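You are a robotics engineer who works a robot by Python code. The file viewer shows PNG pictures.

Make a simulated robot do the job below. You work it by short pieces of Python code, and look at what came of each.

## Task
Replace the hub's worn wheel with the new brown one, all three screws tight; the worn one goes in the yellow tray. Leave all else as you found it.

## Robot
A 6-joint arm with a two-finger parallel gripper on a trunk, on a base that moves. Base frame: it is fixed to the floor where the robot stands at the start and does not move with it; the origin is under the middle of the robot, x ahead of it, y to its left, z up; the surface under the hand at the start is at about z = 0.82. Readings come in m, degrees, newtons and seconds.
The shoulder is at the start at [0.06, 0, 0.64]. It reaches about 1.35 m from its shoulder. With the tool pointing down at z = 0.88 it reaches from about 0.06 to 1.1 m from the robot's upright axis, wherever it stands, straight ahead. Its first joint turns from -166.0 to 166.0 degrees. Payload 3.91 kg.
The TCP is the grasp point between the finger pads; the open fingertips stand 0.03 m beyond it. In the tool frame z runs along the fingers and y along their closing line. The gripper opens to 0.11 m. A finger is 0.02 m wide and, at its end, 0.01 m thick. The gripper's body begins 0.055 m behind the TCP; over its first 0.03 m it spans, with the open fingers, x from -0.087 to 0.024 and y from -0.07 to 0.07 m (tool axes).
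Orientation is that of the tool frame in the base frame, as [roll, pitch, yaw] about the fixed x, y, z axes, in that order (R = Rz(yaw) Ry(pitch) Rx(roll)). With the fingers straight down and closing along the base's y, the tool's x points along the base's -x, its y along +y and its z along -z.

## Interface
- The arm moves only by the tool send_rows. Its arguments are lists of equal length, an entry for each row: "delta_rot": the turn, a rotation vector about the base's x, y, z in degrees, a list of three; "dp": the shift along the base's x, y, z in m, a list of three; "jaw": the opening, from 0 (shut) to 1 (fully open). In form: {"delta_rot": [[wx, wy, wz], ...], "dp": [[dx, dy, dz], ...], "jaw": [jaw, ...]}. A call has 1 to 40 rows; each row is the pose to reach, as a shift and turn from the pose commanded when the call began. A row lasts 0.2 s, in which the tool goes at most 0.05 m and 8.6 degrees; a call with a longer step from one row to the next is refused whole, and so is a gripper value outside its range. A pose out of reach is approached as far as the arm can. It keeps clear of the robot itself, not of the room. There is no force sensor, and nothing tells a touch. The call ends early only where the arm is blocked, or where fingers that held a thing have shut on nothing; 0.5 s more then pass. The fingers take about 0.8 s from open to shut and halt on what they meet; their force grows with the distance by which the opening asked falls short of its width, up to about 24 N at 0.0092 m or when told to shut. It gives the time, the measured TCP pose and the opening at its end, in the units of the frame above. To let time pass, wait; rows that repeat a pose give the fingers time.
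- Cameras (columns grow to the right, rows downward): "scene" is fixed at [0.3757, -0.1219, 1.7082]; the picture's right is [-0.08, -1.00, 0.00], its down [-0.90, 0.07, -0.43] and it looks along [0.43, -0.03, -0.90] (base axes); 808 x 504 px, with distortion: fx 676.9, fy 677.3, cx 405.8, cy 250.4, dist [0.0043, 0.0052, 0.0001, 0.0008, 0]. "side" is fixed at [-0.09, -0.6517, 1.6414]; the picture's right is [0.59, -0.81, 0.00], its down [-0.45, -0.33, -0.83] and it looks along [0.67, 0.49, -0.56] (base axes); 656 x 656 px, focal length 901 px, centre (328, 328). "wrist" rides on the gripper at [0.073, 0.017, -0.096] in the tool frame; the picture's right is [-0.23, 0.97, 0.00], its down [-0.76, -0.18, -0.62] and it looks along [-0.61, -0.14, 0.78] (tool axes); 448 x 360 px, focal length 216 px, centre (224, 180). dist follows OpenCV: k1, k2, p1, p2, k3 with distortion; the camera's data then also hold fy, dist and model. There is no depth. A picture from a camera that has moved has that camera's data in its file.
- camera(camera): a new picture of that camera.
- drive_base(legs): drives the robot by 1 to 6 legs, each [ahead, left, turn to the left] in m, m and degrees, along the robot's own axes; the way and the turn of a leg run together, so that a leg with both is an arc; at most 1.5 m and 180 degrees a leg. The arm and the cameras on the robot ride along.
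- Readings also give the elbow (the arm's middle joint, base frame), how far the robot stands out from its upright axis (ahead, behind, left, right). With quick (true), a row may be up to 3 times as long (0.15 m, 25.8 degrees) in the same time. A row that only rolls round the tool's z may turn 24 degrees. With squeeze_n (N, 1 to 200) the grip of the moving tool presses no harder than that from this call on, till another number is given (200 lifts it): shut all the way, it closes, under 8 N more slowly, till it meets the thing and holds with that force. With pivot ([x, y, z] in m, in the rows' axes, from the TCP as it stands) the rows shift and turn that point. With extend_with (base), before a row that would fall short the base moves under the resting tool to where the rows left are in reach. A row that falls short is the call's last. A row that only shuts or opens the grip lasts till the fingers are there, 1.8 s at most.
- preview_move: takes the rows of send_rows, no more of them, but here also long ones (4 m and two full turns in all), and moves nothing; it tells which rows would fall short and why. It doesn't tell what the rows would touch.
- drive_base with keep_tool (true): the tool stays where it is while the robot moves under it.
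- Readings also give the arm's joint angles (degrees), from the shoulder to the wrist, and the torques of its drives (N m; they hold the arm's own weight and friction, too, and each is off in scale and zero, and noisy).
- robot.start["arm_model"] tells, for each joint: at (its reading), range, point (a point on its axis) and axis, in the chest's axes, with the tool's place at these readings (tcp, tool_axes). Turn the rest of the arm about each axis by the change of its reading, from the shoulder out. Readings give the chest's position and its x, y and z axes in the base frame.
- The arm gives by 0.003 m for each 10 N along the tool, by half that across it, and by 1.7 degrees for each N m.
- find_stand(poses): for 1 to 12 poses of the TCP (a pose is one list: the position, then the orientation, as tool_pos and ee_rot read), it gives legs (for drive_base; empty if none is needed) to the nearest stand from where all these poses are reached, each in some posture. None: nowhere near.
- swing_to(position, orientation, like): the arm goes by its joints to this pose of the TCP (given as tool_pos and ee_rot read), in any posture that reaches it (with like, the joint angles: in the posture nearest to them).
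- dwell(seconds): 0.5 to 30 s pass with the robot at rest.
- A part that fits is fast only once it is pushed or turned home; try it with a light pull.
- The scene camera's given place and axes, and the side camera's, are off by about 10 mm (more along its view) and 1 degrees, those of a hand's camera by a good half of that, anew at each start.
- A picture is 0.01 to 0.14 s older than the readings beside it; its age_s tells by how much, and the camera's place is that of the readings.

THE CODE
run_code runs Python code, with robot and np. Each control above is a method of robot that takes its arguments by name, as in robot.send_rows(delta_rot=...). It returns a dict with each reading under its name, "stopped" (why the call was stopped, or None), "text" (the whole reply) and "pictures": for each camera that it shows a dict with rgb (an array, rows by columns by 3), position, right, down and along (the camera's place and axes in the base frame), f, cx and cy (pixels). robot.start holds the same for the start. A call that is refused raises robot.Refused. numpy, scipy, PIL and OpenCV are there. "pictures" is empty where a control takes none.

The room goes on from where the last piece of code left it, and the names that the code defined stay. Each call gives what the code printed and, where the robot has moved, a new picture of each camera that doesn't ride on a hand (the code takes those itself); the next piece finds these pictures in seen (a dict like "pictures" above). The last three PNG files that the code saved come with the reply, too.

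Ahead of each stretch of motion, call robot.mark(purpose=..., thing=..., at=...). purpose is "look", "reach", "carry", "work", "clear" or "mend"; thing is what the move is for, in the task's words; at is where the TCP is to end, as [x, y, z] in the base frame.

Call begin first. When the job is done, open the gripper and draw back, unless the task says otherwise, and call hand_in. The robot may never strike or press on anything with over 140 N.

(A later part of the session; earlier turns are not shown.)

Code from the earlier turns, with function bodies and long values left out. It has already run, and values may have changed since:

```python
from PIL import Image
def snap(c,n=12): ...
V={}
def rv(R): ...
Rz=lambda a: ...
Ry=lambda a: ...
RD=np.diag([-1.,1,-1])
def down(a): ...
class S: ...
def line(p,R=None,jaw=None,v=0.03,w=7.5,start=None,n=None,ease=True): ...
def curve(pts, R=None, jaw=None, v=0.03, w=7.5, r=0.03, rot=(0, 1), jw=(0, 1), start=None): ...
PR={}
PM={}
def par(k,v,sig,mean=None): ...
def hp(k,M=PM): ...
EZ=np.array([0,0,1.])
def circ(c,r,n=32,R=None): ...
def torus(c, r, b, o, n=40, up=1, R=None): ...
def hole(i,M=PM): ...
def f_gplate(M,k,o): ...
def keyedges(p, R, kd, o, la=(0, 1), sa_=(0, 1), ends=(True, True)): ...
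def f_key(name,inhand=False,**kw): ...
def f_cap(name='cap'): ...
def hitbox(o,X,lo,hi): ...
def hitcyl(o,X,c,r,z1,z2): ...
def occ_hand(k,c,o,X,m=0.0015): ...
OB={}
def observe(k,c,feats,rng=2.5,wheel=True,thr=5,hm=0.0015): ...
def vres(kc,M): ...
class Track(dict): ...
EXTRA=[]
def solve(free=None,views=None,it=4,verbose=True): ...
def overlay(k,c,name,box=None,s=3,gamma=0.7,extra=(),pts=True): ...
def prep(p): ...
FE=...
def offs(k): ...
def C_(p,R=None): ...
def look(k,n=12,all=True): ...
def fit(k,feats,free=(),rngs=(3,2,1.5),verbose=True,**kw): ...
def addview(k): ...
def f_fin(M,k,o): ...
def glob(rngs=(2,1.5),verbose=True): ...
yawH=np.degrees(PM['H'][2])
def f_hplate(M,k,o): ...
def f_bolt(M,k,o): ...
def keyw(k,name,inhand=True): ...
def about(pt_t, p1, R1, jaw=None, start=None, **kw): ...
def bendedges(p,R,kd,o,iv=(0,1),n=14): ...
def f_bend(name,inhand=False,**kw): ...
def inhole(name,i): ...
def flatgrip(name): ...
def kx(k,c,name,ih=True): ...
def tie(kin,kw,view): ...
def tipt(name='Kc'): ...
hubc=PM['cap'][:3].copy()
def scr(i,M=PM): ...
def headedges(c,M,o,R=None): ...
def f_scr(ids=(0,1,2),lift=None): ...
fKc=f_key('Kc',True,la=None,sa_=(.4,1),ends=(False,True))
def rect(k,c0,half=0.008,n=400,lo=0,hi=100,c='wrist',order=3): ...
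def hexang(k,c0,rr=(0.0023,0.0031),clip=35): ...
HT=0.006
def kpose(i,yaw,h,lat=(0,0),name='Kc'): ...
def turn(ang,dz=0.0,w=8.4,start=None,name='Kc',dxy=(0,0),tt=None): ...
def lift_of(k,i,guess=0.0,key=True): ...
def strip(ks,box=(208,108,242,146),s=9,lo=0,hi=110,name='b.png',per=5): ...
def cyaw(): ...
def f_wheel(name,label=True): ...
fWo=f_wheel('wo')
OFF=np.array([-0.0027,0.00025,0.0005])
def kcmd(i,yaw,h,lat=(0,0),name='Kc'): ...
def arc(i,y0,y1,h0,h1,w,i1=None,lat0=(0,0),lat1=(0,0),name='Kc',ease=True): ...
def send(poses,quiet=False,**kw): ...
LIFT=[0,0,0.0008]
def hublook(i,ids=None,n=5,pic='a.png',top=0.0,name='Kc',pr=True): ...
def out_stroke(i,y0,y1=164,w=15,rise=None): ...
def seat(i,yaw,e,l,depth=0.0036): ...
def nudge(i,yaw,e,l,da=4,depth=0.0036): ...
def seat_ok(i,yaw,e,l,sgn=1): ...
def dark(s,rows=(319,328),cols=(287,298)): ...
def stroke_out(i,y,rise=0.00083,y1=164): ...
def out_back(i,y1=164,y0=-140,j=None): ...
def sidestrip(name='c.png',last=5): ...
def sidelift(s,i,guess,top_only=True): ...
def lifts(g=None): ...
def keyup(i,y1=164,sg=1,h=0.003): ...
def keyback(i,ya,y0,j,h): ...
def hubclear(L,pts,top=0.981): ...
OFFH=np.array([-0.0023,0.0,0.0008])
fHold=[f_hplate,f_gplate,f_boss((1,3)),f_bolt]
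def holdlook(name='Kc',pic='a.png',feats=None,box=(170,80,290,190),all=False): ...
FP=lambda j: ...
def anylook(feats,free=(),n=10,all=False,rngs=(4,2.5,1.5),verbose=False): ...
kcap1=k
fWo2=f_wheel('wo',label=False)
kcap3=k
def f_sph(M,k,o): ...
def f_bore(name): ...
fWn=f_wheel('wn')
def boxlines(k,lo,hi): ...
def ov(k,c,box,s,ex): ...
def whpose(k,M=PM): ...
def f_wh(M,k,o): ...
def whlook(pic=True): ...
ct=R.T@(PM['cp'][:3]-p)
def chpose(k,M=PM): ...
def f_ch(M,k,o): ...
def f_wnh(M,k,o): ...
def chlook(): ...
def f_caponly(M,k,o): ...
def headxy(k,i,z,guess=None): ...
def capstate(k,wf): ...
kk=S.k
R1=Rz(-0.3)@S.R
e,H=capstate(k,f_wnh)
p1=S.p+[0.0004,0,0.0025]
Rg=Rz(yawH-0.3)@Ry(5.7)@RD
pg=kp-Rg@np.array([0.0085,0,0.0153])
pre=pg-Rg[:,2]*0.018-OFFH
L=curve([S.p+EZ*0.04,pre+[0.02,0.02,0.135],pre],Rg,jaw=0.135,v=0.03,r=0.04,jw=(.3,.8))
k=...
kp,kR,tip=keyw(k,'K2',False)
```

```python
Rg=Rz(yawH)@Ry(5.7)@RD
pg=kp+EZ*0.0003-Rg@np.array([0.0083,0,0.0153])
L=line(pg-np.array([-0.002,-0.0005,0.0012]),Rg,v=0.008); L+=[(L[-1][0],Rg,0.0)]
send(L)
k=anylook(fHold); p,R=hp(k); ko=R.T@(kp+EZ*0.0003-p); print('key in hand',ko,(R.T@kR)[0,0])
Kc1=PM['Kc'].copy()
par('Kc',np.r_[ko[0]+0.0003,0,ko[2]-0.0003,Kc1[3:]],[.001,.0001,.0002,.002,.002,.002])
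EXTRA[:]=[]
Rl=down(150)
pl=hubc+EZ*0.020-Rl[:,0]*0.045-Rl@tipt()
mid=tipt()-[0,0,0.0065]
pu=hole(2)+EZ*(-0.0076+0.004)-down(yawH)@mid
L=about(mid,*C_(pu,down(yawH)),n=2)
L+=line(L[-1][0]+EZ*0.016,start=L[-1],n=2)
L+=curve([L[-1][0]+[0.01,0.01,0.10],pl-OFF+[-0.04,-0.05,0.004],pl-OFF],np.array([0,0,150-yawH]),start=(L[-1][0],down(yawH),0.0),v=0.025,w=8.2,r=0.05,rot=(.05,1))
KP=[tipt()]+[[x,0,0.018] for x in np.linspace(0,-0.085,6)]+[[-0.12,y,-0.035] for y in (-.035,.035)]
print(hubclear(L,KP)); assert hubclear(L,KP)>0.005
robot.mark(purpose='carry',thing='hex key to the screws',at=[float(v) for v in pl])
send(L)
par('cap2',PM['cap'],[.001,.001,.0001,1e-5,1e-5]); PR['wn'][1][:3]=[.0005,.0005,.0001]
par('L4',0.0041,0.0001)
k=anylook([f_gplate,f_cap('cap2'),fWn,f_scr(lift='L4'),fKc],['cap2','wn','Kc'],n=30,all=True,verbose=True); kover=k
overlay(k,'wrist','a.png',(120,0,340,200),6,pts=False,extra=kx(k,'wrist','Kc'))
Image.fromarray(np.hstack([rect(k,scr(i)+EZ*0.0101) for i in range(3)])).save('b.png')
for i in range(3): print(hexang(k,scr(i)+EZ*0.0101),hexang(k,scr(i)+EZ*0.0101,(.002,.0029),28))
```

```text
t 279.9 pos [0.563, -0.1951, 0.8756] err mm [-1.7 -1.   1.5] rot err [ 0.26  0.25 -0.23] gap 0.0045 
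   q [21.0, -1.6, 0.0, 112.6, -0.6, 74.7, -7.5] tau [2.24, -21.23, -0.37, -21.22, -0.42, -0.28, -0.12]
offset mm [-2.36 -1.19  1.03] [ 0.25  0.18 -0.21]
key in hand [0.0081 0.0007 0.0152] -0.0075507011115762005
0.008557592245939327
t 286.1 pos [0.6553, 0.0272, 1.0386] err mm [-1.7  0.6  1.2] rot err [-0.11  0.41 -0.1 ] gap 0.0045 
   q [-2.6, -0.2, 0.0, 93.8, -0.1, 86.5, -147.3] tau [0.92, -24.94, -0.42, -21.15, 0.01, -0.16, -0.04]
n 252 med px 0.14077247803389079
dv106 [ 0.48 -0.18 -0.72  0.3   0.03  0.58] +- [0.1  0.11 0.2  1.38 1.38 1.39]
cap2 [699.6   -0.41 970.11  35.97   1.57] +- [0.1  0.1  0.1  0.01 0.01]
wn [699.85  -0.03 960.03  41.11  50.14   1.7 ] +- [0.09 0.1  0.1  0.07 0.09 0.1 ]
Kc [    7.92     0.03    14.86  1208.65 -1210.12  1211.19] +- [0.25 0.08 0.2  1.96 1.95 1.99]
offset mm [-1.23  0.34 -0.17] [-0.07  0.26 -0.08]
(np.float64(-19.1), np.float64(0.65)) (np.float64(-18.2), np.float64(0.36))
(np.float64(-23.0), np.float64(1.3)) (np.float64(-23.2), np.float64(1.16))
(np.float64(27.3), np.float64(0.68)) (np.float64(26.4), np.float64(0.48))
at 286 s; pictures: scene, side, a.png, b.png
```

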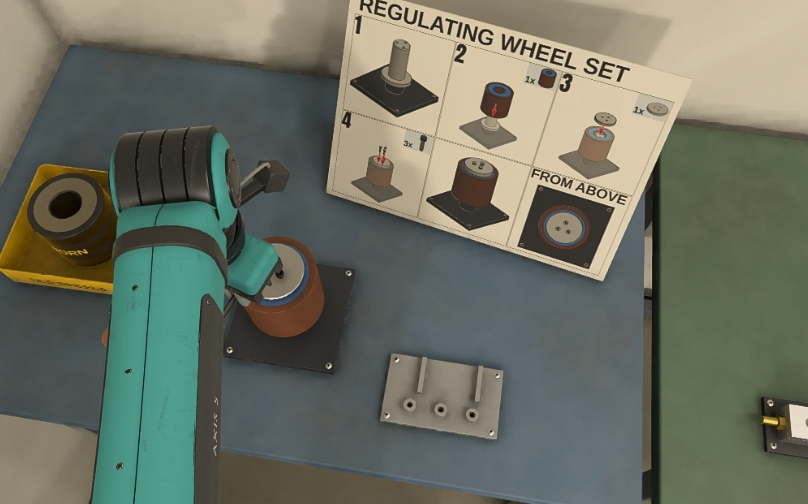

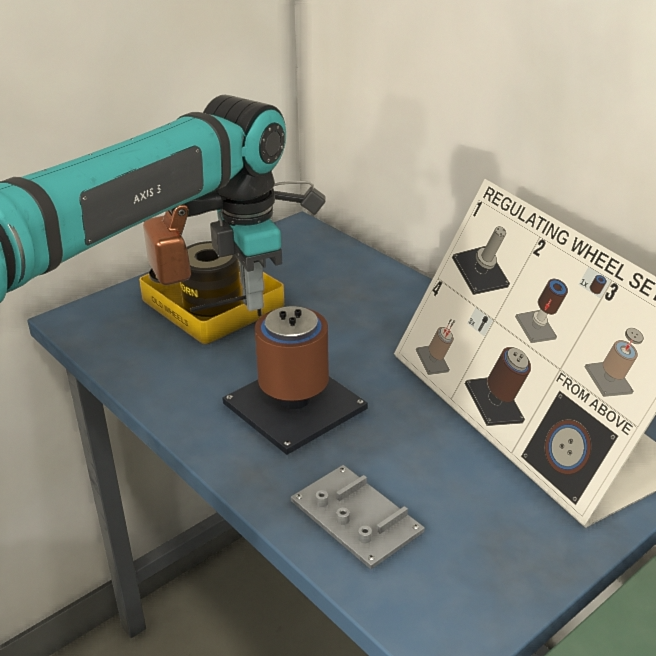

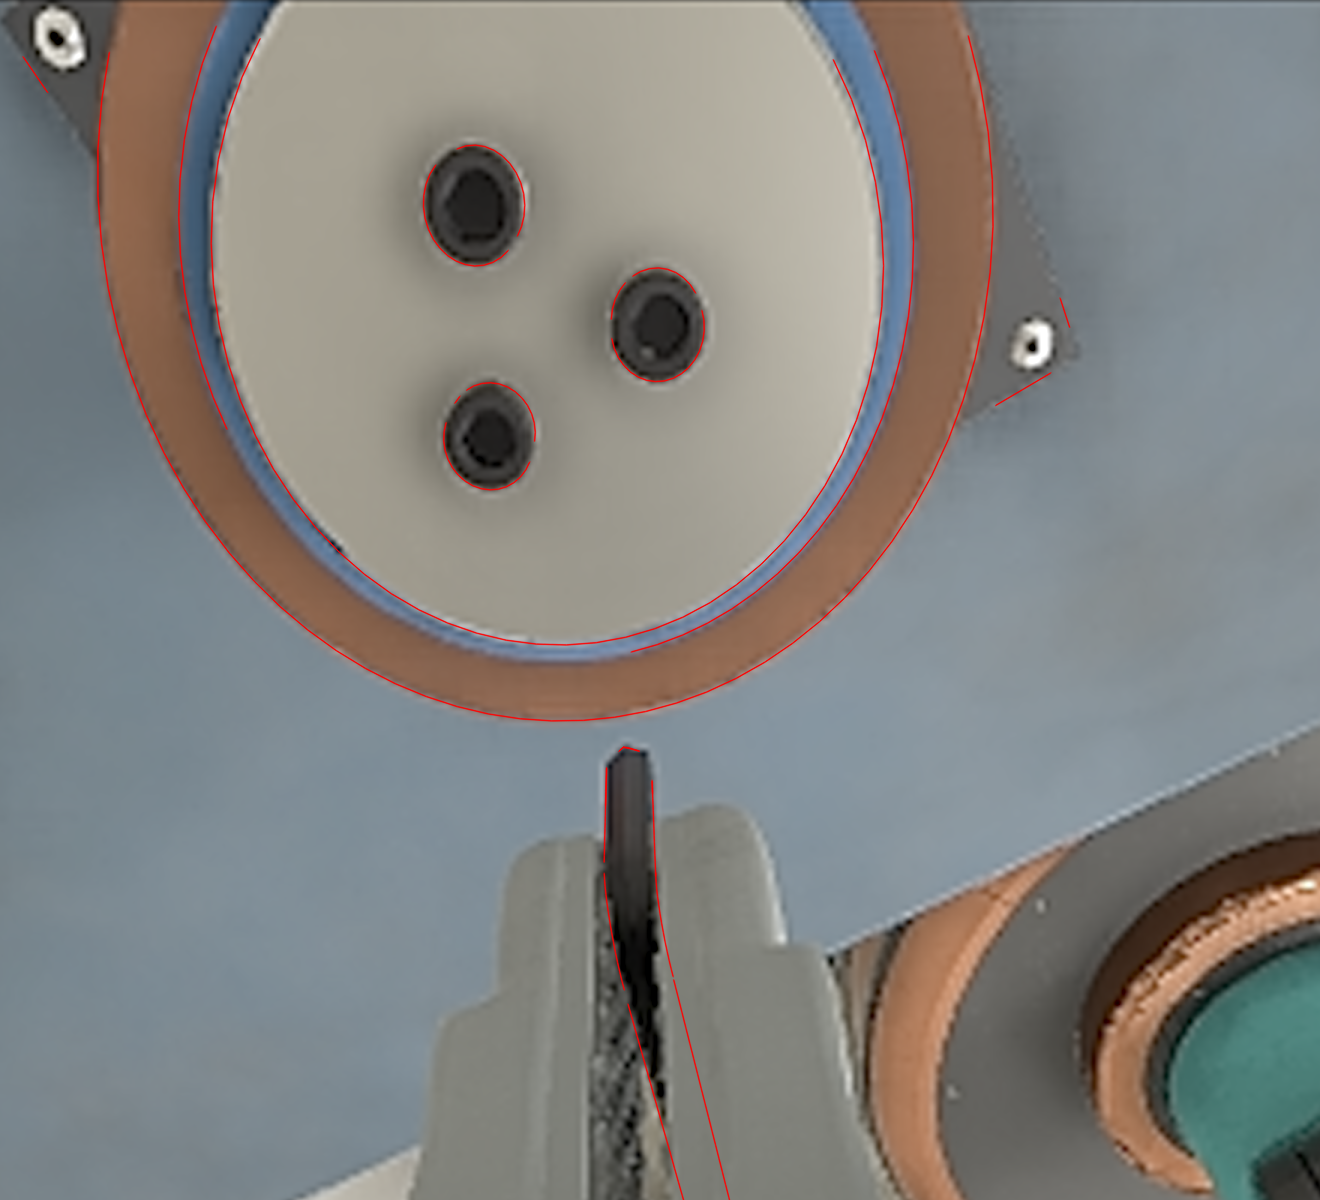

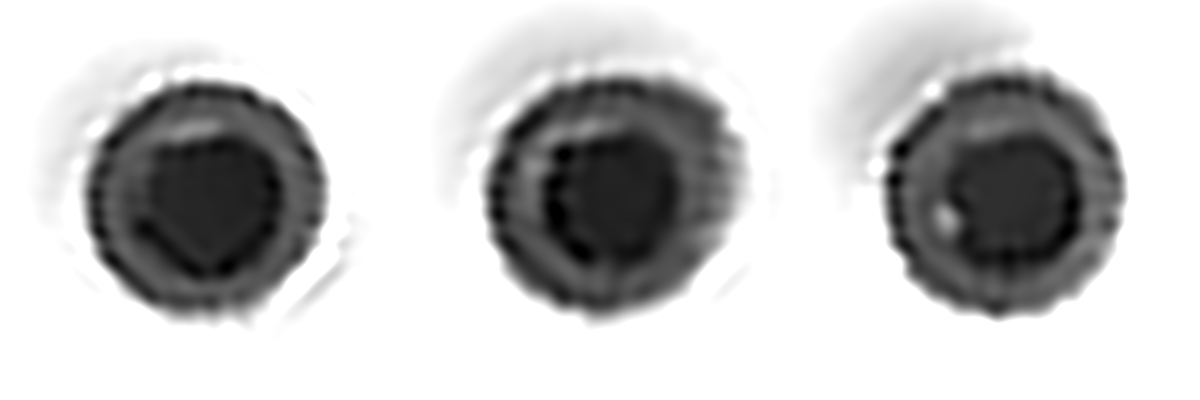

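```python
PM['Kc'][0]=0.0083
fHub=[f_gplate,f_cap('cap2'),fWn]
LIFT[:]=[0.0041]*3
def hublook(i,n=5,pic=None,top=0.0,name='Kc',pr=True):
    S.n+=1; k='v%d'%S.n; look(k,n,all=False); ls=list(LIFT)
    def f_others(M,k_,o): return sum([headedges(scr(j,M)+EZ*ls[j],M,o)[:(1 if ls[j]>0.002 else 2)] for j in range(3) if j!=i],[])
    fit(k,fHub+[f_others],rngs=(4,2.5,1.5),verbose=False); FE.pop((k,'wrist'))
    p,R=hp(k); S.dp=p-S.p; S.dR=R@S.R.T; e=p+R@tipt(name)-scr(i)-EZ*(HT+top); r=S.rd; t=r['joint torques']
    if pr: print(k,'t',r['clock'],'tip',np.round(e*1000,2),'yaw',round(np.degrees(np.arctan2(-R[1,0],-R[0,0])),1),'rot',np.round(rv(S.dR),2),'gap',r['finger_gap'],'tau',[t[j] for j in (0,1,3,4,5,6)])
    if pic: overlay(k,'wrist',pic,(150,50,300,200),7,gamma=.6,pts=False,extra=kx(k,'wrist',name)[3:6])
    S.k=k; return e
def stroke_in(i,y,y1=-142,depth=0.0039):
    l=LIFT[i]; dl=(y-y1-2)/360*0.001
    send(arc(i,y,y1,l-depth,l-dl-depth,15),quick=True,quiet=True); LIFT[i]=l-dl
    return hublook(i,top=LIFT[i])
robot.mark(purpose='work',thing='screw (left), screw in with the hex key',at=[float(v) for v in kcmd(1,160,0.0)[0]+OFF])
pc_,Rc_,_=kcmd(1,160,LIFT[1]+0.002)
send(curve([pc_+EZ*0.005,pc_],Rc_,v=0.012,r=0.01,rot=(0,.8)),quiet=True)
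e=hublook(1,top=LIFT[1]); ks=[S.k]
y=seat_ok(1,160,e,LIFT[1],sgn=-1); ks.append(S.k)
stroke_in(1,y,depth=0.0043); ks.append(S.k)
keyup(1,-142,-1); e=keyback(1,-139,160,1,LIFT[1]+0.0035); ks.append(S.k)
lifts(); sidestrip(last=3); strip(ks,per=4)
```

```text
v107 t 287.6 tip [-0.09 -0.34  1.84] yaw 159.8 rot [-0.09  0.07 -0.21] gap 0.0045 tau [0.35, -28.2, -21.78, 0.0, -0.12, -0.05]
v108 t 288.4 tip [-0.35 -0.2  -0.38] yaw 159.6 rot [-0.07 -0.19 -0.37] gap 0.0045 tau [0.17, -25.45, -18.82, 0.17, 0.42, -0.09]
v109 t 289.2 tip [ 0.26 -0.23 -1.14] yaw 156.1 rot [-0.08 -0.1   0.07] gap 0.0045 tau [0.13, -26.71, -17.76, 0.06, 1.03, -0.01]
v110 t 290.1 tip [-0.41 -0.01 -0.55] yaw 164.1 rot [-0.01 -0.49  0.1 ] gap 0.0045 tau [1.49, -25.08, -18.23, -0.25, 0.68, 0.0]
v111 t 290.9 tip [ 0.29 -0.29 -2.2 ] yaw 152.0 rot [0.12 0.1  0.05] gap 0.0045 tau [1.93, -25.18, -20.59, -0.42, -0.23, -0.06]
v112 t 295.6 tip [ 0.16 -0.1  -3.76] yaw -142.1 rot [ 0.    0.29 -0.08] gap 0.0045 tau [2.31, -28.58, -20.64, -0.47, -0.02, -0.08]
v113 t 300.0 tip [-0.23 -0.17  2.34] yaw 159.9 rot [ 0.16 -0.05 -0.07] gap 0.0045 tau [0.92, -27.85, -21.88, 0.14, -0.09, 0.21]
lifts mm [4.24 3.08 4.  ]
at 300 s; pictures: scene, side, c.png, b.png
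```

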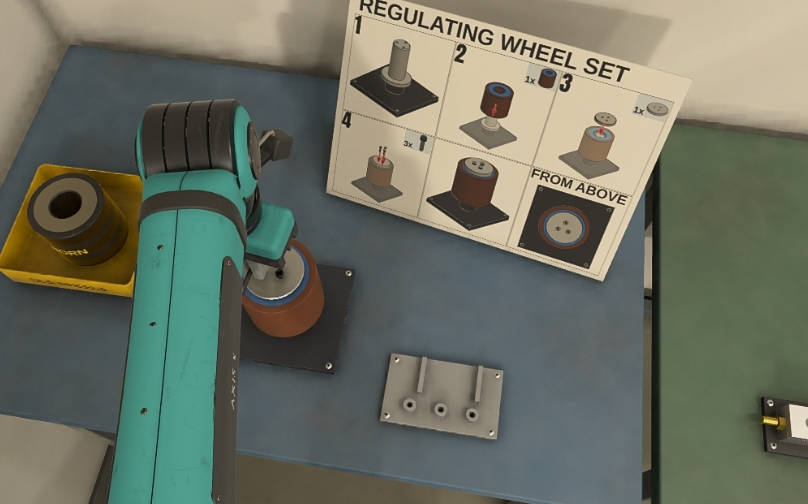

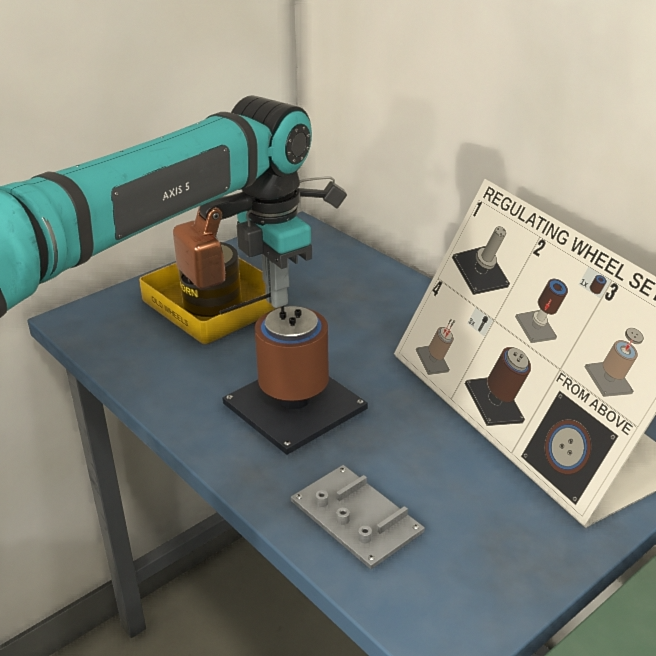

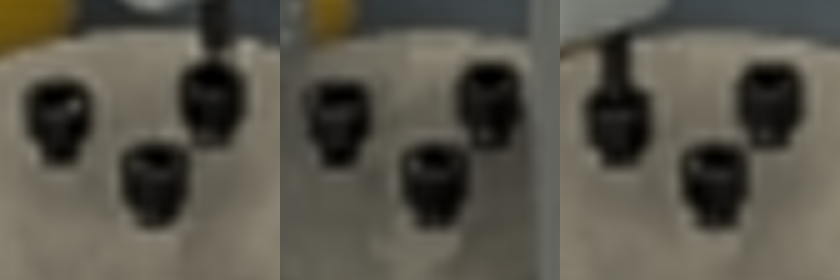

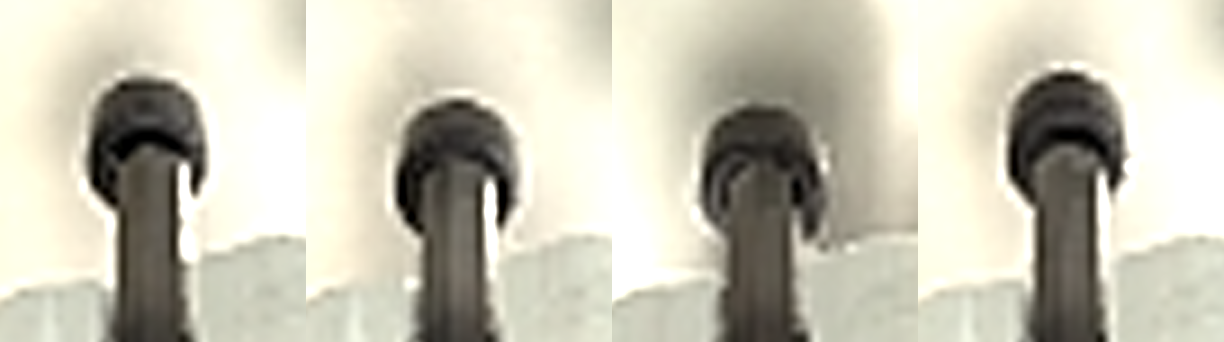

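```python
def seat_ok(i,yaw,e,l,sgn=1,steps=(4,4,-12,-4)):
    e=seat(i,yaw,e*0.6,l); y=yaw
    for da in steps:
        if e[2]<-0.0018: return y
        e=nudge(i,y,e,l,da*sgn); y+=da*sgn
    if e[2]<-0.0018: return y
    raise RuntimeError('not seated')
def in_back(i,y1=-142,y0=160,j=None):
    l=LIFT[i]; j=i if j is None else j; h=l+0.003 if j==i else max(LIFT)+0.004
    L=[kcmd(i,y1+2,l-0.002),kcmd(i,y1+3,l+0.001),kcmd(i,y1+3,h)]+arc(i,y1+3,y0,h,h-0.001,23,j)
    if LIFT[j]<h-0.0035: L+=line(kcmd(j,y0,LIFT[j]+0.002)[0],start=L[-1],v=0.003,ease=False)
    send(L,quick=True,quiet=True)
    return hublook(j,top=LIFT[j])
for n in range(3):
    y=seat_ok(1,160,e,LIFT[1],sgn=-1); stroke_in(1,y)
    if n<2: e=in_back(1)
robot.mark(purpose='work',thing='screw (near right), screw in with the hex key',at=[float(v) for v in kcmd(2,150,0.0)[0]+OFF])
e=in_back(1,y0=150,j=2); print(LIFT); lifts(); sidestrip(last=3); strip([S.k],s=15,per=1)
print([hexang(k_,scr(i)+EZ*0.0101,(.002,.0029),28) for k_ in ('v107','v108','v111','v113') for i in (0,2)])
```

```text
v114 t 300.9 tip [ 0.12 -0.14 -3.44] yaw 160.0 rot [ 0.24 -0.05 -0.02] gap 0.0045 tau [0.15, -28.06, -21.39, 0.01, 0.18, -0.04]
v115 t 305.8 tip [ 0.15 -0.07 -3.67] yaw -141.8 rot [-0.09 -0.24  0.24] gap 0.0045 tau [1.55, -27.5, -21.06, -0.29, 0.66, -0.1]
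v116 t 309.7 tip [-0.38 -0.2   1.41] yaw 159.9 rot [ 0.14 -0.05 -0.15] gap 0.0045 tau [0.55, -28.83, -21.53, 0.01, -0.11, 0.04]
v117 t 310.4 tip [-0.14 -0.25 -1.05] yaw 159.8 rot [ 0.16 -0.21 -0.16] gap 0.0045 tau [0.72, -25.27, -19.61, -0.08, 0.09, -0.09]
v118 t 311.3 tip [ 0.04 -0.08 -3.05] yaw 156.1 rot [0.12 0.15 0.07] gap 0.0045 tau [0.72, -26.29, -20.52, 0.08, -0.1, -0.05]
v119 t 316.1 tip [ 0.1  -0.06 -3.58] yaw -142.0 rot [0.16 0.16 0.01] gap 0.0045 tau [2.19, -28.07, -20.91, -0.86, -0.16, -0.07]
v120 t 320.1 tip [ 1.57 -0.66  1.66] yaw 159.9 rot [ 0.14 -0.14 -0.09] gap 0.0045 tau [-0.12, -27.59, -22.02, 0.11, 0.0, 0.15]
v121 t 321.0 tip [ 0.04 -0.02 -3.35] yaw 160.0 rot [ 0.21  0.13 -0.03] gap 0.0045 tau [1.34, -26.8, -21.34, -0.05, -0.53, -0.1]
v122 t 325.8 tip [-0.02 -0.32 -3.8 ] yaw -142.2 rot [ 0.03 -0.14 -0.18] gap 0.0045 tau [1.6, -27.64, -21.23, -0.61, 0.02, -0.06]
v123 t 329.7 tip [ 0.41 -0.71  2.43] yaw 149.9 rot [ 0.16 -0.08 -0.11] gap 0.0045 tau [0.5, -27.46, -21.78, 0.12, 0.06, -0.08]
[0.0041, 0.0008000000000000003, 0.0041]
lifts mm [3.92 0.77 3.57]
[(np.float64(-17.6), np.float64(1.16)), (np.float64(-29.2), np.float64(0.85)), (np.float64(-14.3), np.float64(1.15)), (np.float64(-25.7), np.float64(0.63)), (np.float64(-16.3), np.float64(1.08)), (np.float64(-26.2), np.float64(1.21)), (np.float64(-18.0), np.float64(1.22)), (np.float64(-26.6), np.float64(0.87))]
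at 330 s; pictures: scene, side, c.png, b.png
```

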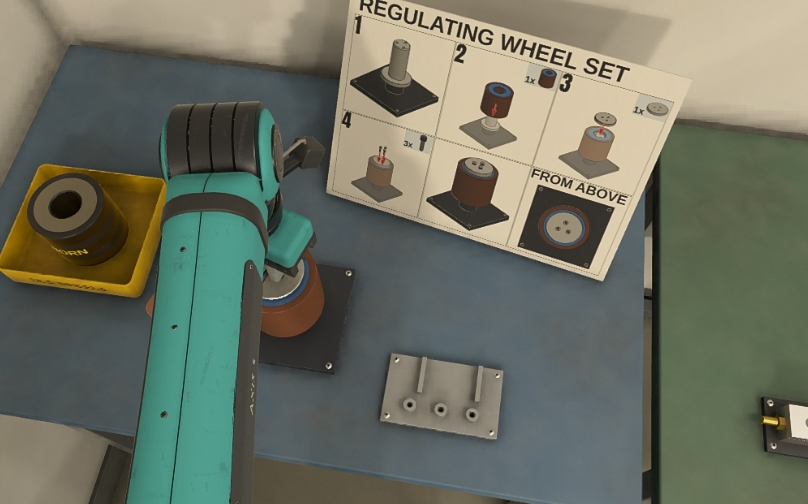

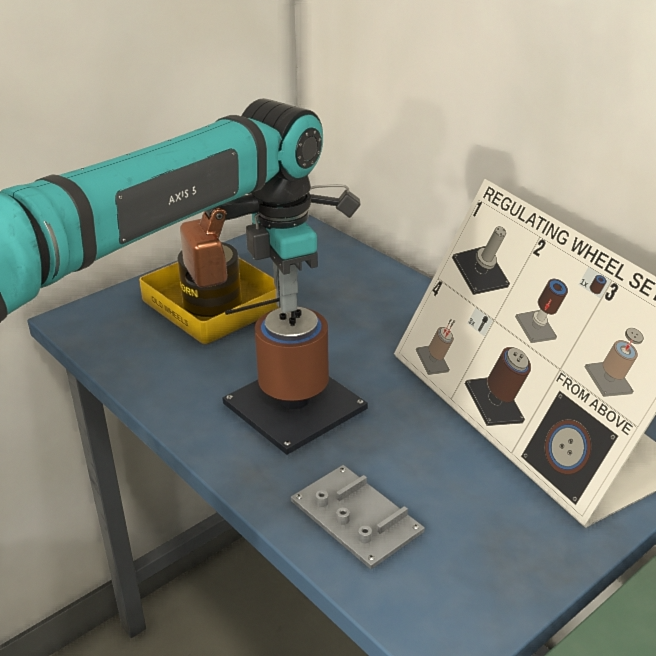

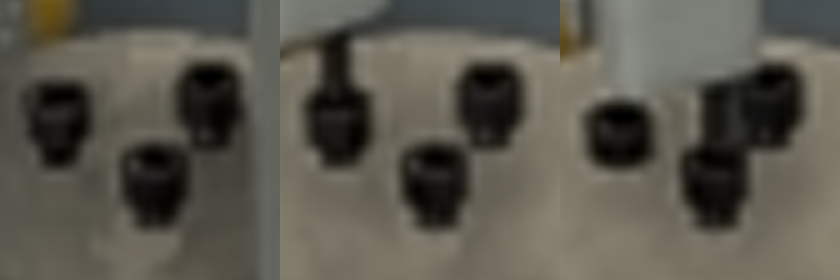

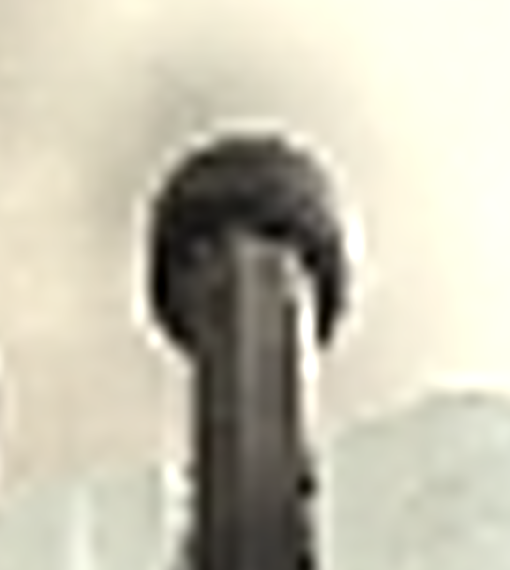

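```python
def run_in(i,y0,e,nxt,ny):
    for n in range(4):
        y=seat_ok(i,y0 if n==0 else 159,e,LIFT[i],sgn=-1); e2=stroke_in(i,y,depth=0.0043 if n==0 else 0.0039)
        if e2[2]>-0.0028 or S.rd['finger_gap']>0.005: raise RuntimeError('screw does not go down')
        if n<3: e=in_back(i,y0=159)
run_in(2,152,e,0,162)
robot.mark(purpose='work',thing='screw (far), screw in and tighten with the hex key',at=[float(v) for v in kcmd(0,162,0.0)[0]+OFF])
e=in_back(2,y0=162,j=0); print(LIFT); lifts(); sidestrip(last=3); strip([S.k],s=15,per=1)
```

```text
v124 t 330.6 tip [-0.32  0.01 -1.18] yaw 151.9 rot [ 0.21 -0.23 -0.09] gap 0.0045 tau [1.79, -23.59, -18.82, -0.25, -0.06, -0.06]
v125 t 331.4 tip [-0.04 -0.07 -0.87] yaw 148.2 rot [-0.07  0.35  0.21] gap 0.0045 tau [1.37, -24.34, -20.68, -0.16, -0.65, -0.1]
v126 t 332.1 tip [-0.29 -0.03 -0.97] yaw 144.1 rot [ 0.09 -0.07  0.08] gap 0.0045 tau [0.74, -24.2, -18.1, -0.24, -0.28, -0.14]
v127 t 332.9 tip [-0.13 -0.2  -1.27] yaw 156.0 rot [0.45 0.17 0.04] gap 0.0045 tau [2.65, -22.55, -19.49, -0.57, -0.97, 0.06]
v128 t 333.7 tip [-0.23 -0.1  -3.15] yaw 160.0 rot [0.34 0.27 0.02] gap 0.0045 tau [2.05, -24.46, -21.14, -0.67, -0.94, -0.04]
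v129 t 338.7 tip [-0.07 -0.3  -3.68] yaw -142.3 rot [ 0.18  0.01 -0.28] gap 0.0045 tau [0.7, -25.4, -19.71, -0.27, -0.26, -0.11]
v130 t 342.6 tip [-0.45 -0.59  1.66] yaw 158.7 rot [ 0.15  0.08 -0.26] gap 0.0045 tau [0.54, -27.47, -21.18, 0.07, -0.04, 0.01]
v131 t 343.5 tip [ 0.39 -1.42 -0.27] yaw 159.0 rot [-0.02 -0.16  0.05] gap 0.0045 tau [-0.16, -22.31, -17.27, 0.09, 0.21, 0.03]
v132 t 344.4 tip [-0.16 -0.01 -1.23] yaw 155.2 rot [-0.14 -0.01  0.18] gap 0.0045 tau [1.79, -23.02, -19.93, -0.3, -0.52, -0.03]
v133 t 345.2 tip [ 0.02 -0.26 -0.89] yaw 151.3 rot [ 0.27 -0.08  0.27] gap 0.0045 tau [2.06, -23.9, -18.91, -0.59, -0.01, 0.05]
v134 t 346.1 tip [-0.05 -0.11 -1.26] yaw 162.8 rot [ 0.09  0.26 -0.19] gap 0.0045 tau [0.55, -23.97, -19.49, -0.25, -0.66, -0.05]
v135 t 346.8 tip [ 0.05 -0.23 -1.02] yaw 167.1 rot [0.27 0.32 0.1 ] gap 0.0045 tau [1.97, -23.4, -19.34, -0.35, -0.93, 0.02]
Traceback (most recent call last):
  File "code73", line 7, in <module>
    run_in(2,152,e,0,162)
    ~~~~~~^^^^^^^^^^^^^^^
  File "code73", line 4, in run_in
    y=seat_ok(i,y0 if n==0 else 159,e,LIFT[i],sgn=-1); e2=stroke_in(i,y,depth=0.0043 if n==0 else 0.0039)
  File "code72", line 8, in seat_ok
    raise RuntimeError('not seated')
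RuntimeError: not seated
at 347 s; pictures: scene, side
```

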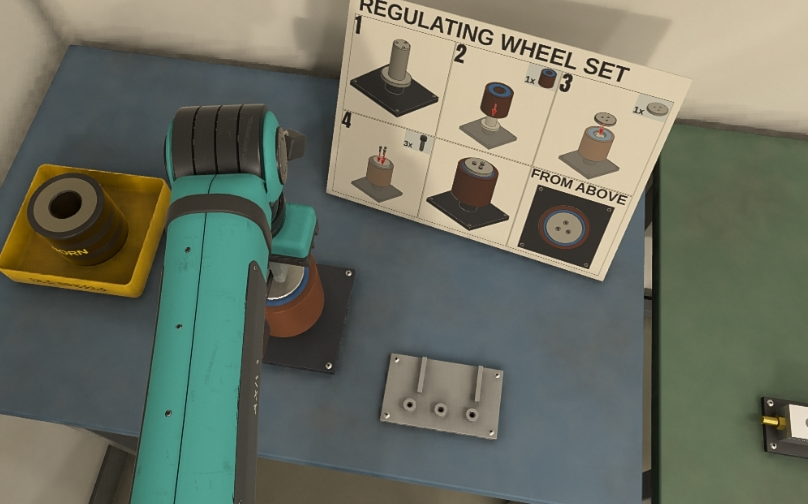

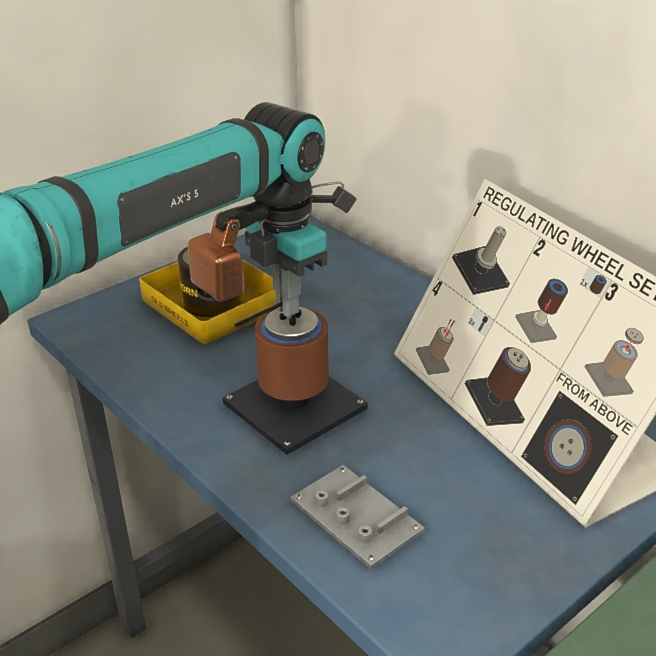

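```python
V[S.k]['wrist']['img']=snap('wrist',30)['img']; V[S.k]['wrist'].pop('sm',None)
strip(['v113','v114','v123','v128','v130','v131','v132','v133','v134','v135'],box=(212,116,238,146),s=11,lo=0,hi=90)
```

```text
at 347 s; pictures: b.png
```

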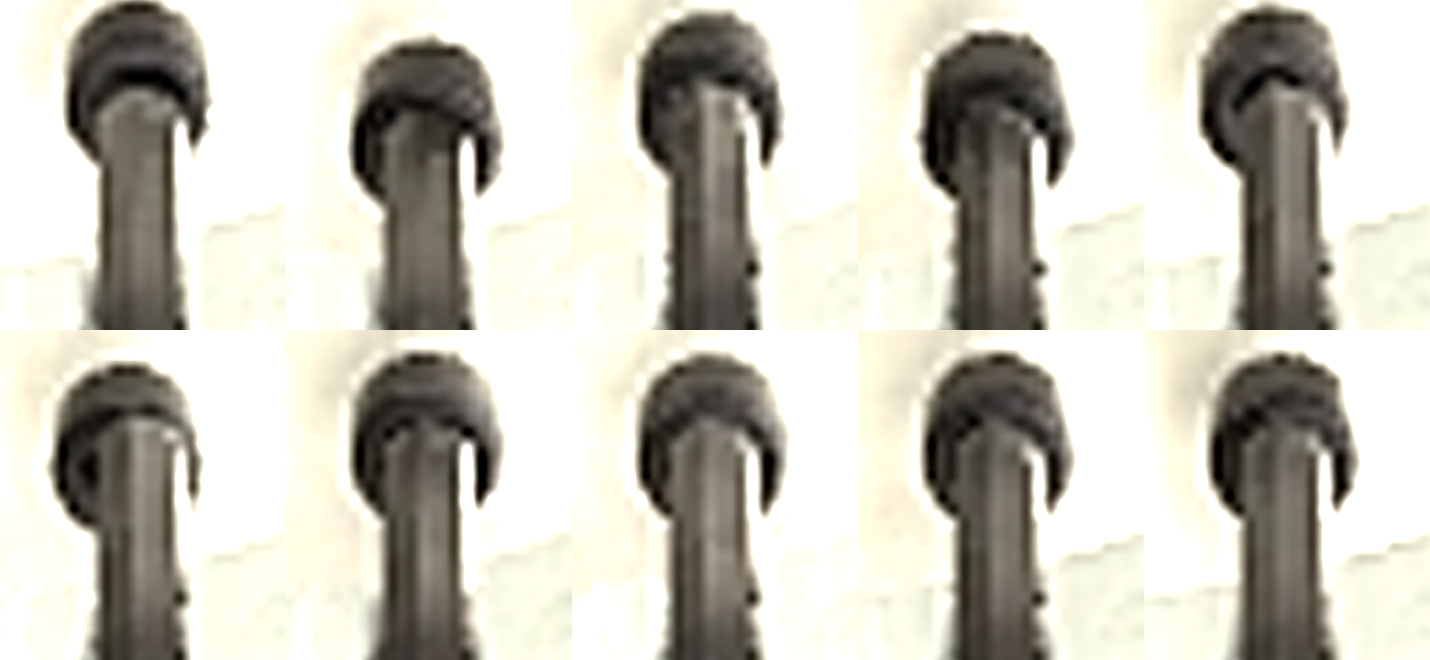

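```python
def search(i,y,l,sgn=-1,ang=60):
    L=[kcmd(i,y,l-0.0018)]+arc(i,y,y+sgn*ang,l-0.0018,l-0.002,6,ease=False)+[kcmd(i,y+sgn*(ang-1),l-0.0038)]
    send(L,quiet=True); return y+sgn*(ang-1),hublook(i,top=l)
y,e=search(2,167,LIFT[2]); strip([S.k],s=15,per=1)
```

```text
v136 t 349.4 tip [-0.09  0.06 -1.1 ] yaw 108.0 rot [ 0.33  0.15 -0.02] gap 0.0045 tau [1.64, -24.33, -18.32, -0.37, -0.36, -0.16]
at 349 s; pictures: scene, side, b.png
```

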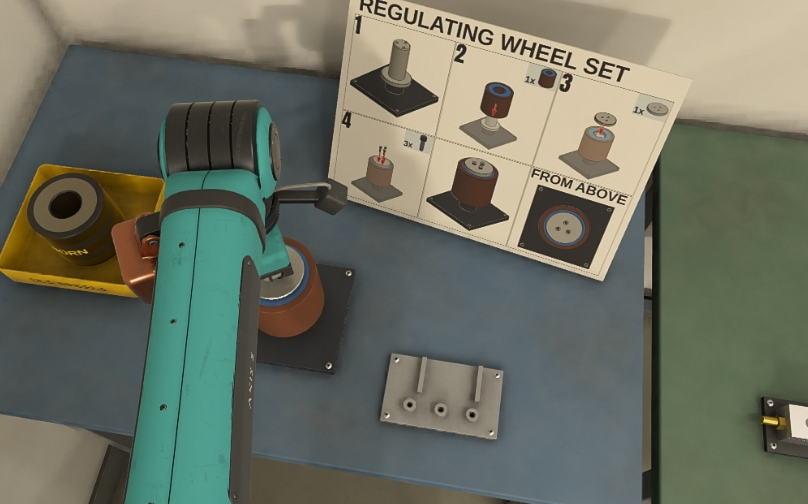

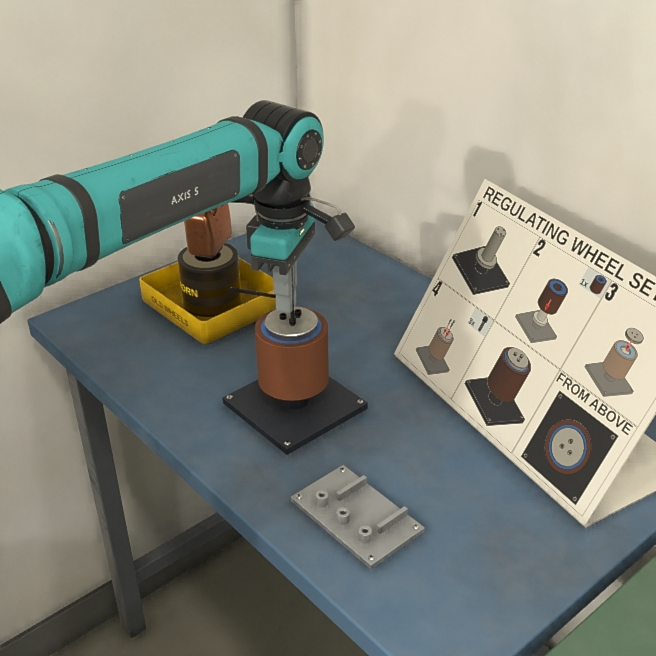

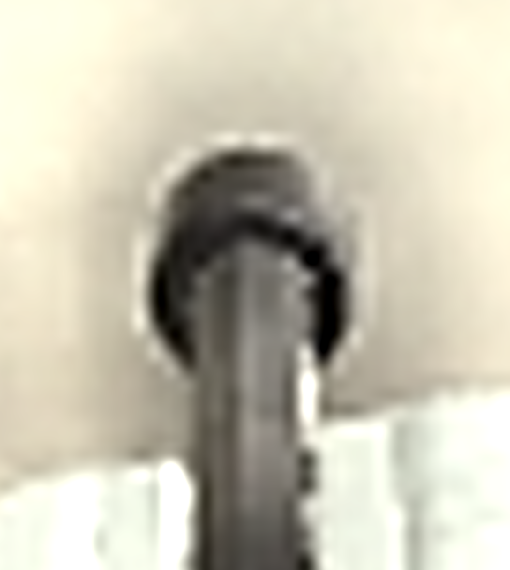

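```python
robot.mark(purpose='mend',thing='hex key, seat it anew in the near right screw',at=[float(v) for v in kcmd(2,108,0.0)[0]+OFF])
l=LIFT[2]
send([kcmd(2,108,l+h) for h in (0.001,0.007,0.012)],quiet=True)
e=hublook(2,n=30,top=l); ls=lifts()
k=S.k; xy,n=headxy(k,2,0.970+l); print((xy-scr(2)[:2])*1000)
print([(hexang(k,scr(2)+EZ*(l+0.006-dz)),hexang(k,scr(2)+EZ*(l+0.006-dz),(.002,.0029),28)) for dz in (0,0.0005)])
Image.fromarray(np.hstack([rect(k,scr(i)+EZ*(0.006+LIFT[i]),hi=80) for i in range(3)])).save('b.png'); strip([k],box=(205,100,245,146),s=15,per=1,name='a.png')
```

```text
v137 t 350.5 tip [ 0.05  0.04 12.2 ] yaw 107.8 rot [ 0.28  0.09 -0.23] gap 0.0045 tau [0.18, -27.96, -21.97, 0.06, -0.09, 0.02]
lifts mm [4.23 0.78 3.14]
[-0.0631 -0.0967]
[((np.float64(16.5), np.float64(1.3)), (np.float64(16.4), np.float64(1.42))), ((np.float64(12.8), np.float64(1.21)), (np.float64(12.5), np.float64(1.15)))]
at 351 s; pictures: scene, side, b.png, a.png
```

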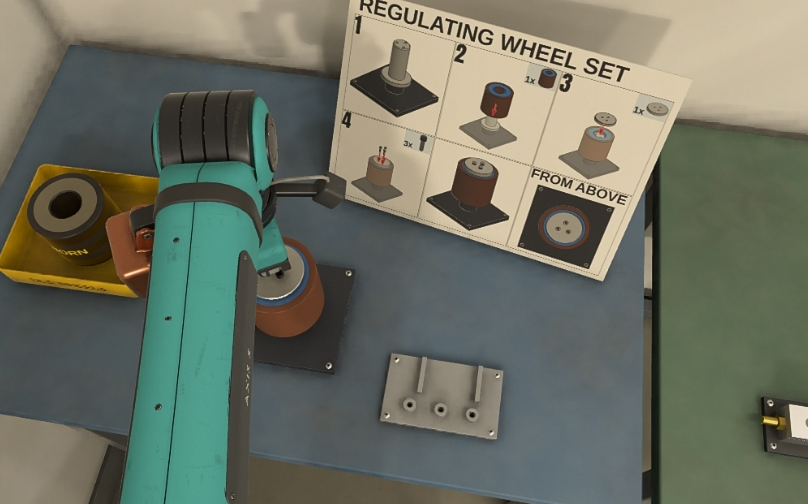

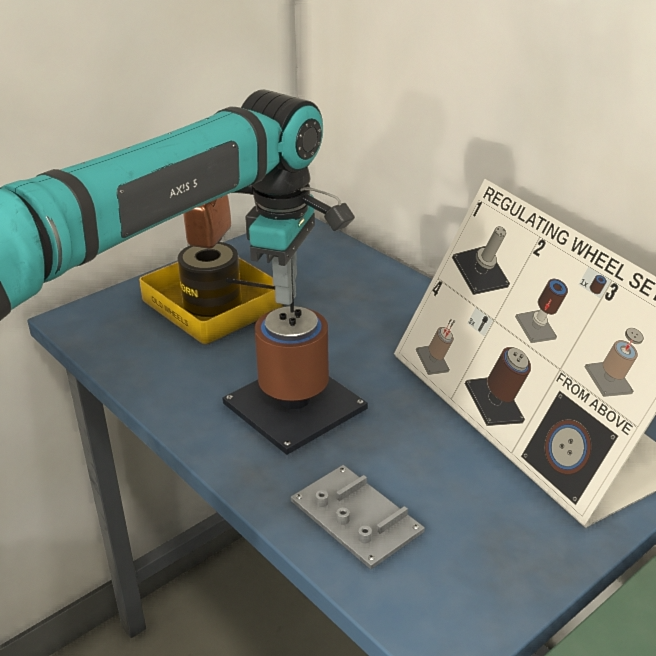

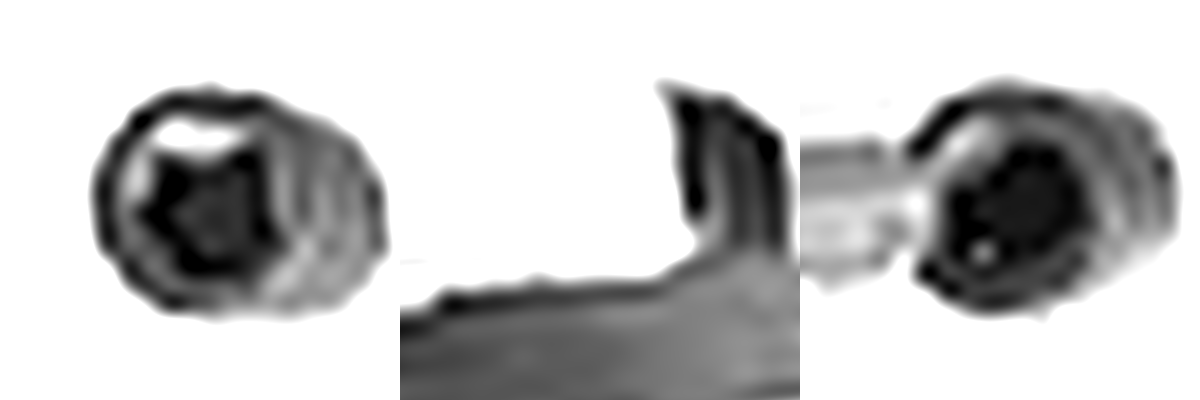

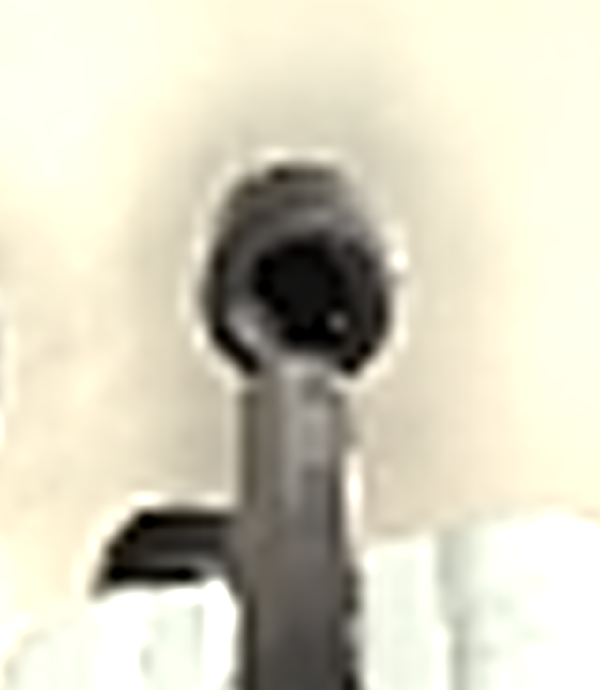

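```python
OFF[1]-=0.0004
def nudge(i,yaw,e,l,da=4,depth=0.0036):
    c=-e[:2]*0.6
    send([kcmd(i,yaw,l+0.0008),kcmd(i,yaw+da,l+0.0008,c),kcmd(i,yaw+da,l-0.0012,c),kcmd(i,yaw+da,l-depth,c*.5)],quiet=True,quick=abs(da)>8.5)
    return hublook(i,top=l)
def seat_ok(i,yaw,e,l,sgn=1,steps=(6,-12)):
    e=seat(i,yaw,e*0.6,l); y=yaw
    if e[2]>-0.0018 and np.linalg.norm(e[:2])>0.0005: e=nudge(i,y,e,l,0)
    for da in steps:
        if e[2]<-0.0018: return y
        e=nudge(i,y,e,l,da*sgn); y+=da*sgn
    if e[2]<-0.0018: return y
    raise RuntimeError('not seated')
LIFT[2]=l=0.00315
send(arc(2,108,134,l+0.012,l+0.002,8.5,ease=False),quiet=True); e=hublook(2,top=l)
y=seat_ok(2,134,e,l,sgn=-1)
robot.mark(purpose='work',thing='screw (near right), screw in with the hex key',at=[float(v) for v in kcmd(2,-142,-0.003)[0]+OFF])
for n in range(3):
    e2=stroke_in(2,y); assert e2[2]<-0.0028
    if n<2: e=in_back(2,y0=159); y=seat_ok(2,159,e,LIFT[2],sgn=-1)
robot.mark(purpose='work',thing='screw (far), screw in and tighten with the hex key',at=[float(v) for v in kcmd(0,162,0.0)[0]+OFF])
print([hexang(k_,scr(0)+EZ*0.0101,(.002,.0029),28) for k_ in ('v123','v124','v128','v129','v130','v136','v137',S.k)])
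e=in_back(2,y0=161,j=0); print(LIFT); lifts(); sidestrip(last=3)
```

```text
v138 t 351.8 tip [ 0.6  -0.09  2.15] yaw 133.7 rot [ 0.24  0.23 -0.31] gap 0.0045 tau [0.76, -28.61, -21.57, 0.02, -0.01, -0.17]
v139 t 352.6 tip [-0.11 -0.01 -0.92] yaw 134.1 rot [0.21 0.33 0.12] gap 0.0045 tau [0.6, -24.4, -18.37, -0.05, -0.32, -0.01]
v140 t 353.7 tip [ 0.17  0.14 -0.92] yaw 128.0 rot [ 0.02  0.16 -0.03] gap 0.0045 tau [1.41, -24.12, -18.1, -0.1, -0.29, 0.02]
v141 t 354.9 tip [-0.16 -0.02 -3.63] yaw 139.8 rot [ 0.11 -0.15 -0.19] gap 0.0045 tau [0.09, -27.73, -21.11, -0.15, -0.03, 0.0]
v142 t 359.4 tip [-0.08 -0.26 -3.37] yaw -141.8 rot [-0.27  0.13  0.23] gap 0.0045 tau [0.65, -26.16, -22.45, -0.02, -0.91, -0.02]
v143 t 363.3 tip [ 0.8  -1.21  2.48] yaw 158.9 rot [-0.18 -0.13 -0.14] gap 0.0045 tau [1.18, -28.15, -21.72, 0.03, -0.03, 0.0]
v144 t 364.0 tip [-0.2  -0.   -1.18] yaw 158.8 rot [-0.1  -0.11 -0.17] gap 0.0045 tau [0.74, -25.11, -19.72, 0.13, -0.25, -0.09]
v145 t 365.1 tip [ 0.07 -0.36 -0.72] yaw 153.2 rot [-0.06 -0.22  0.25] gap 0.0045 tau [0.97, -24.54, -18.56, -0.24, -0.11, 0.01]
v146 t 366.5 tip [-0.25 -0.09 -3.06] yaw 164.7 rot [ 0.14 -0.02 -0.3 ] gap 0.0045 tau [0.31, -27.27, -21.54, -0.15, -0.18, -0.01]
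v147 t 371.5 tip [-0.36  0.06 -3.43] yaw -141.7 rot [-0.03  0.31  0.25] gap 0.0045 tau [0.24, -29.2, -22.93, 0.06, 0.13, -0.16]
v148 t 375.4 tip [ 0.45 -0.17  1.83] yaw 158.8 rot [-0.07 -0.08 -0.21] gap 0.0045 tau [0.12, -27.04, -21.37, 0.12, -0.08, -0.05]
v149 t 376.6 tip [-0.14  0.16 -2.33] yaw 159.3 rot [-0.01  0.07  0.28] gap 0.0045 tau [0.34, -26.71, -21.41, 0.12, -0.45, -0.02]
v150 t 381.4 tip [-0.28 -0.2  -3.24] yaw -141.8 rot [-0.21  0.29  0.17] gap 0.0045 tau [0.95, -29.38, -22.64, 0.0, 0.01, -0.09]
[(np.float64(-16.6), np.float64(1.6)), (np.float64(-22.8), np.float64(1.47)), (np.float64(-22.7), np.float64(0.72)), (np.float64(-16.6), np.float64(0.73)), (np.float64(-20.9), np.float64(1.22)), (np.float64(-15.7), np.float64(1.04)), (np.float64(-1.6), np.float64(1.46)), (np.float64(-14.1), np.float64(0.89))]
v151 t 385.6 tip [-0.41 -0.47  2.23] yaw 160.9 rot [ 0.15  0.02 -0.1 ] gap 0.0045 tau [0.39, -29.72, -21.45, 0.09, -0.16, 0.0]
[0.0041, 0.0008000000000000003, 0.0006944444444444443]
lifts mm [4.1  0.73 0.94]
at 386 s; pictures: scene, side, c.png
```

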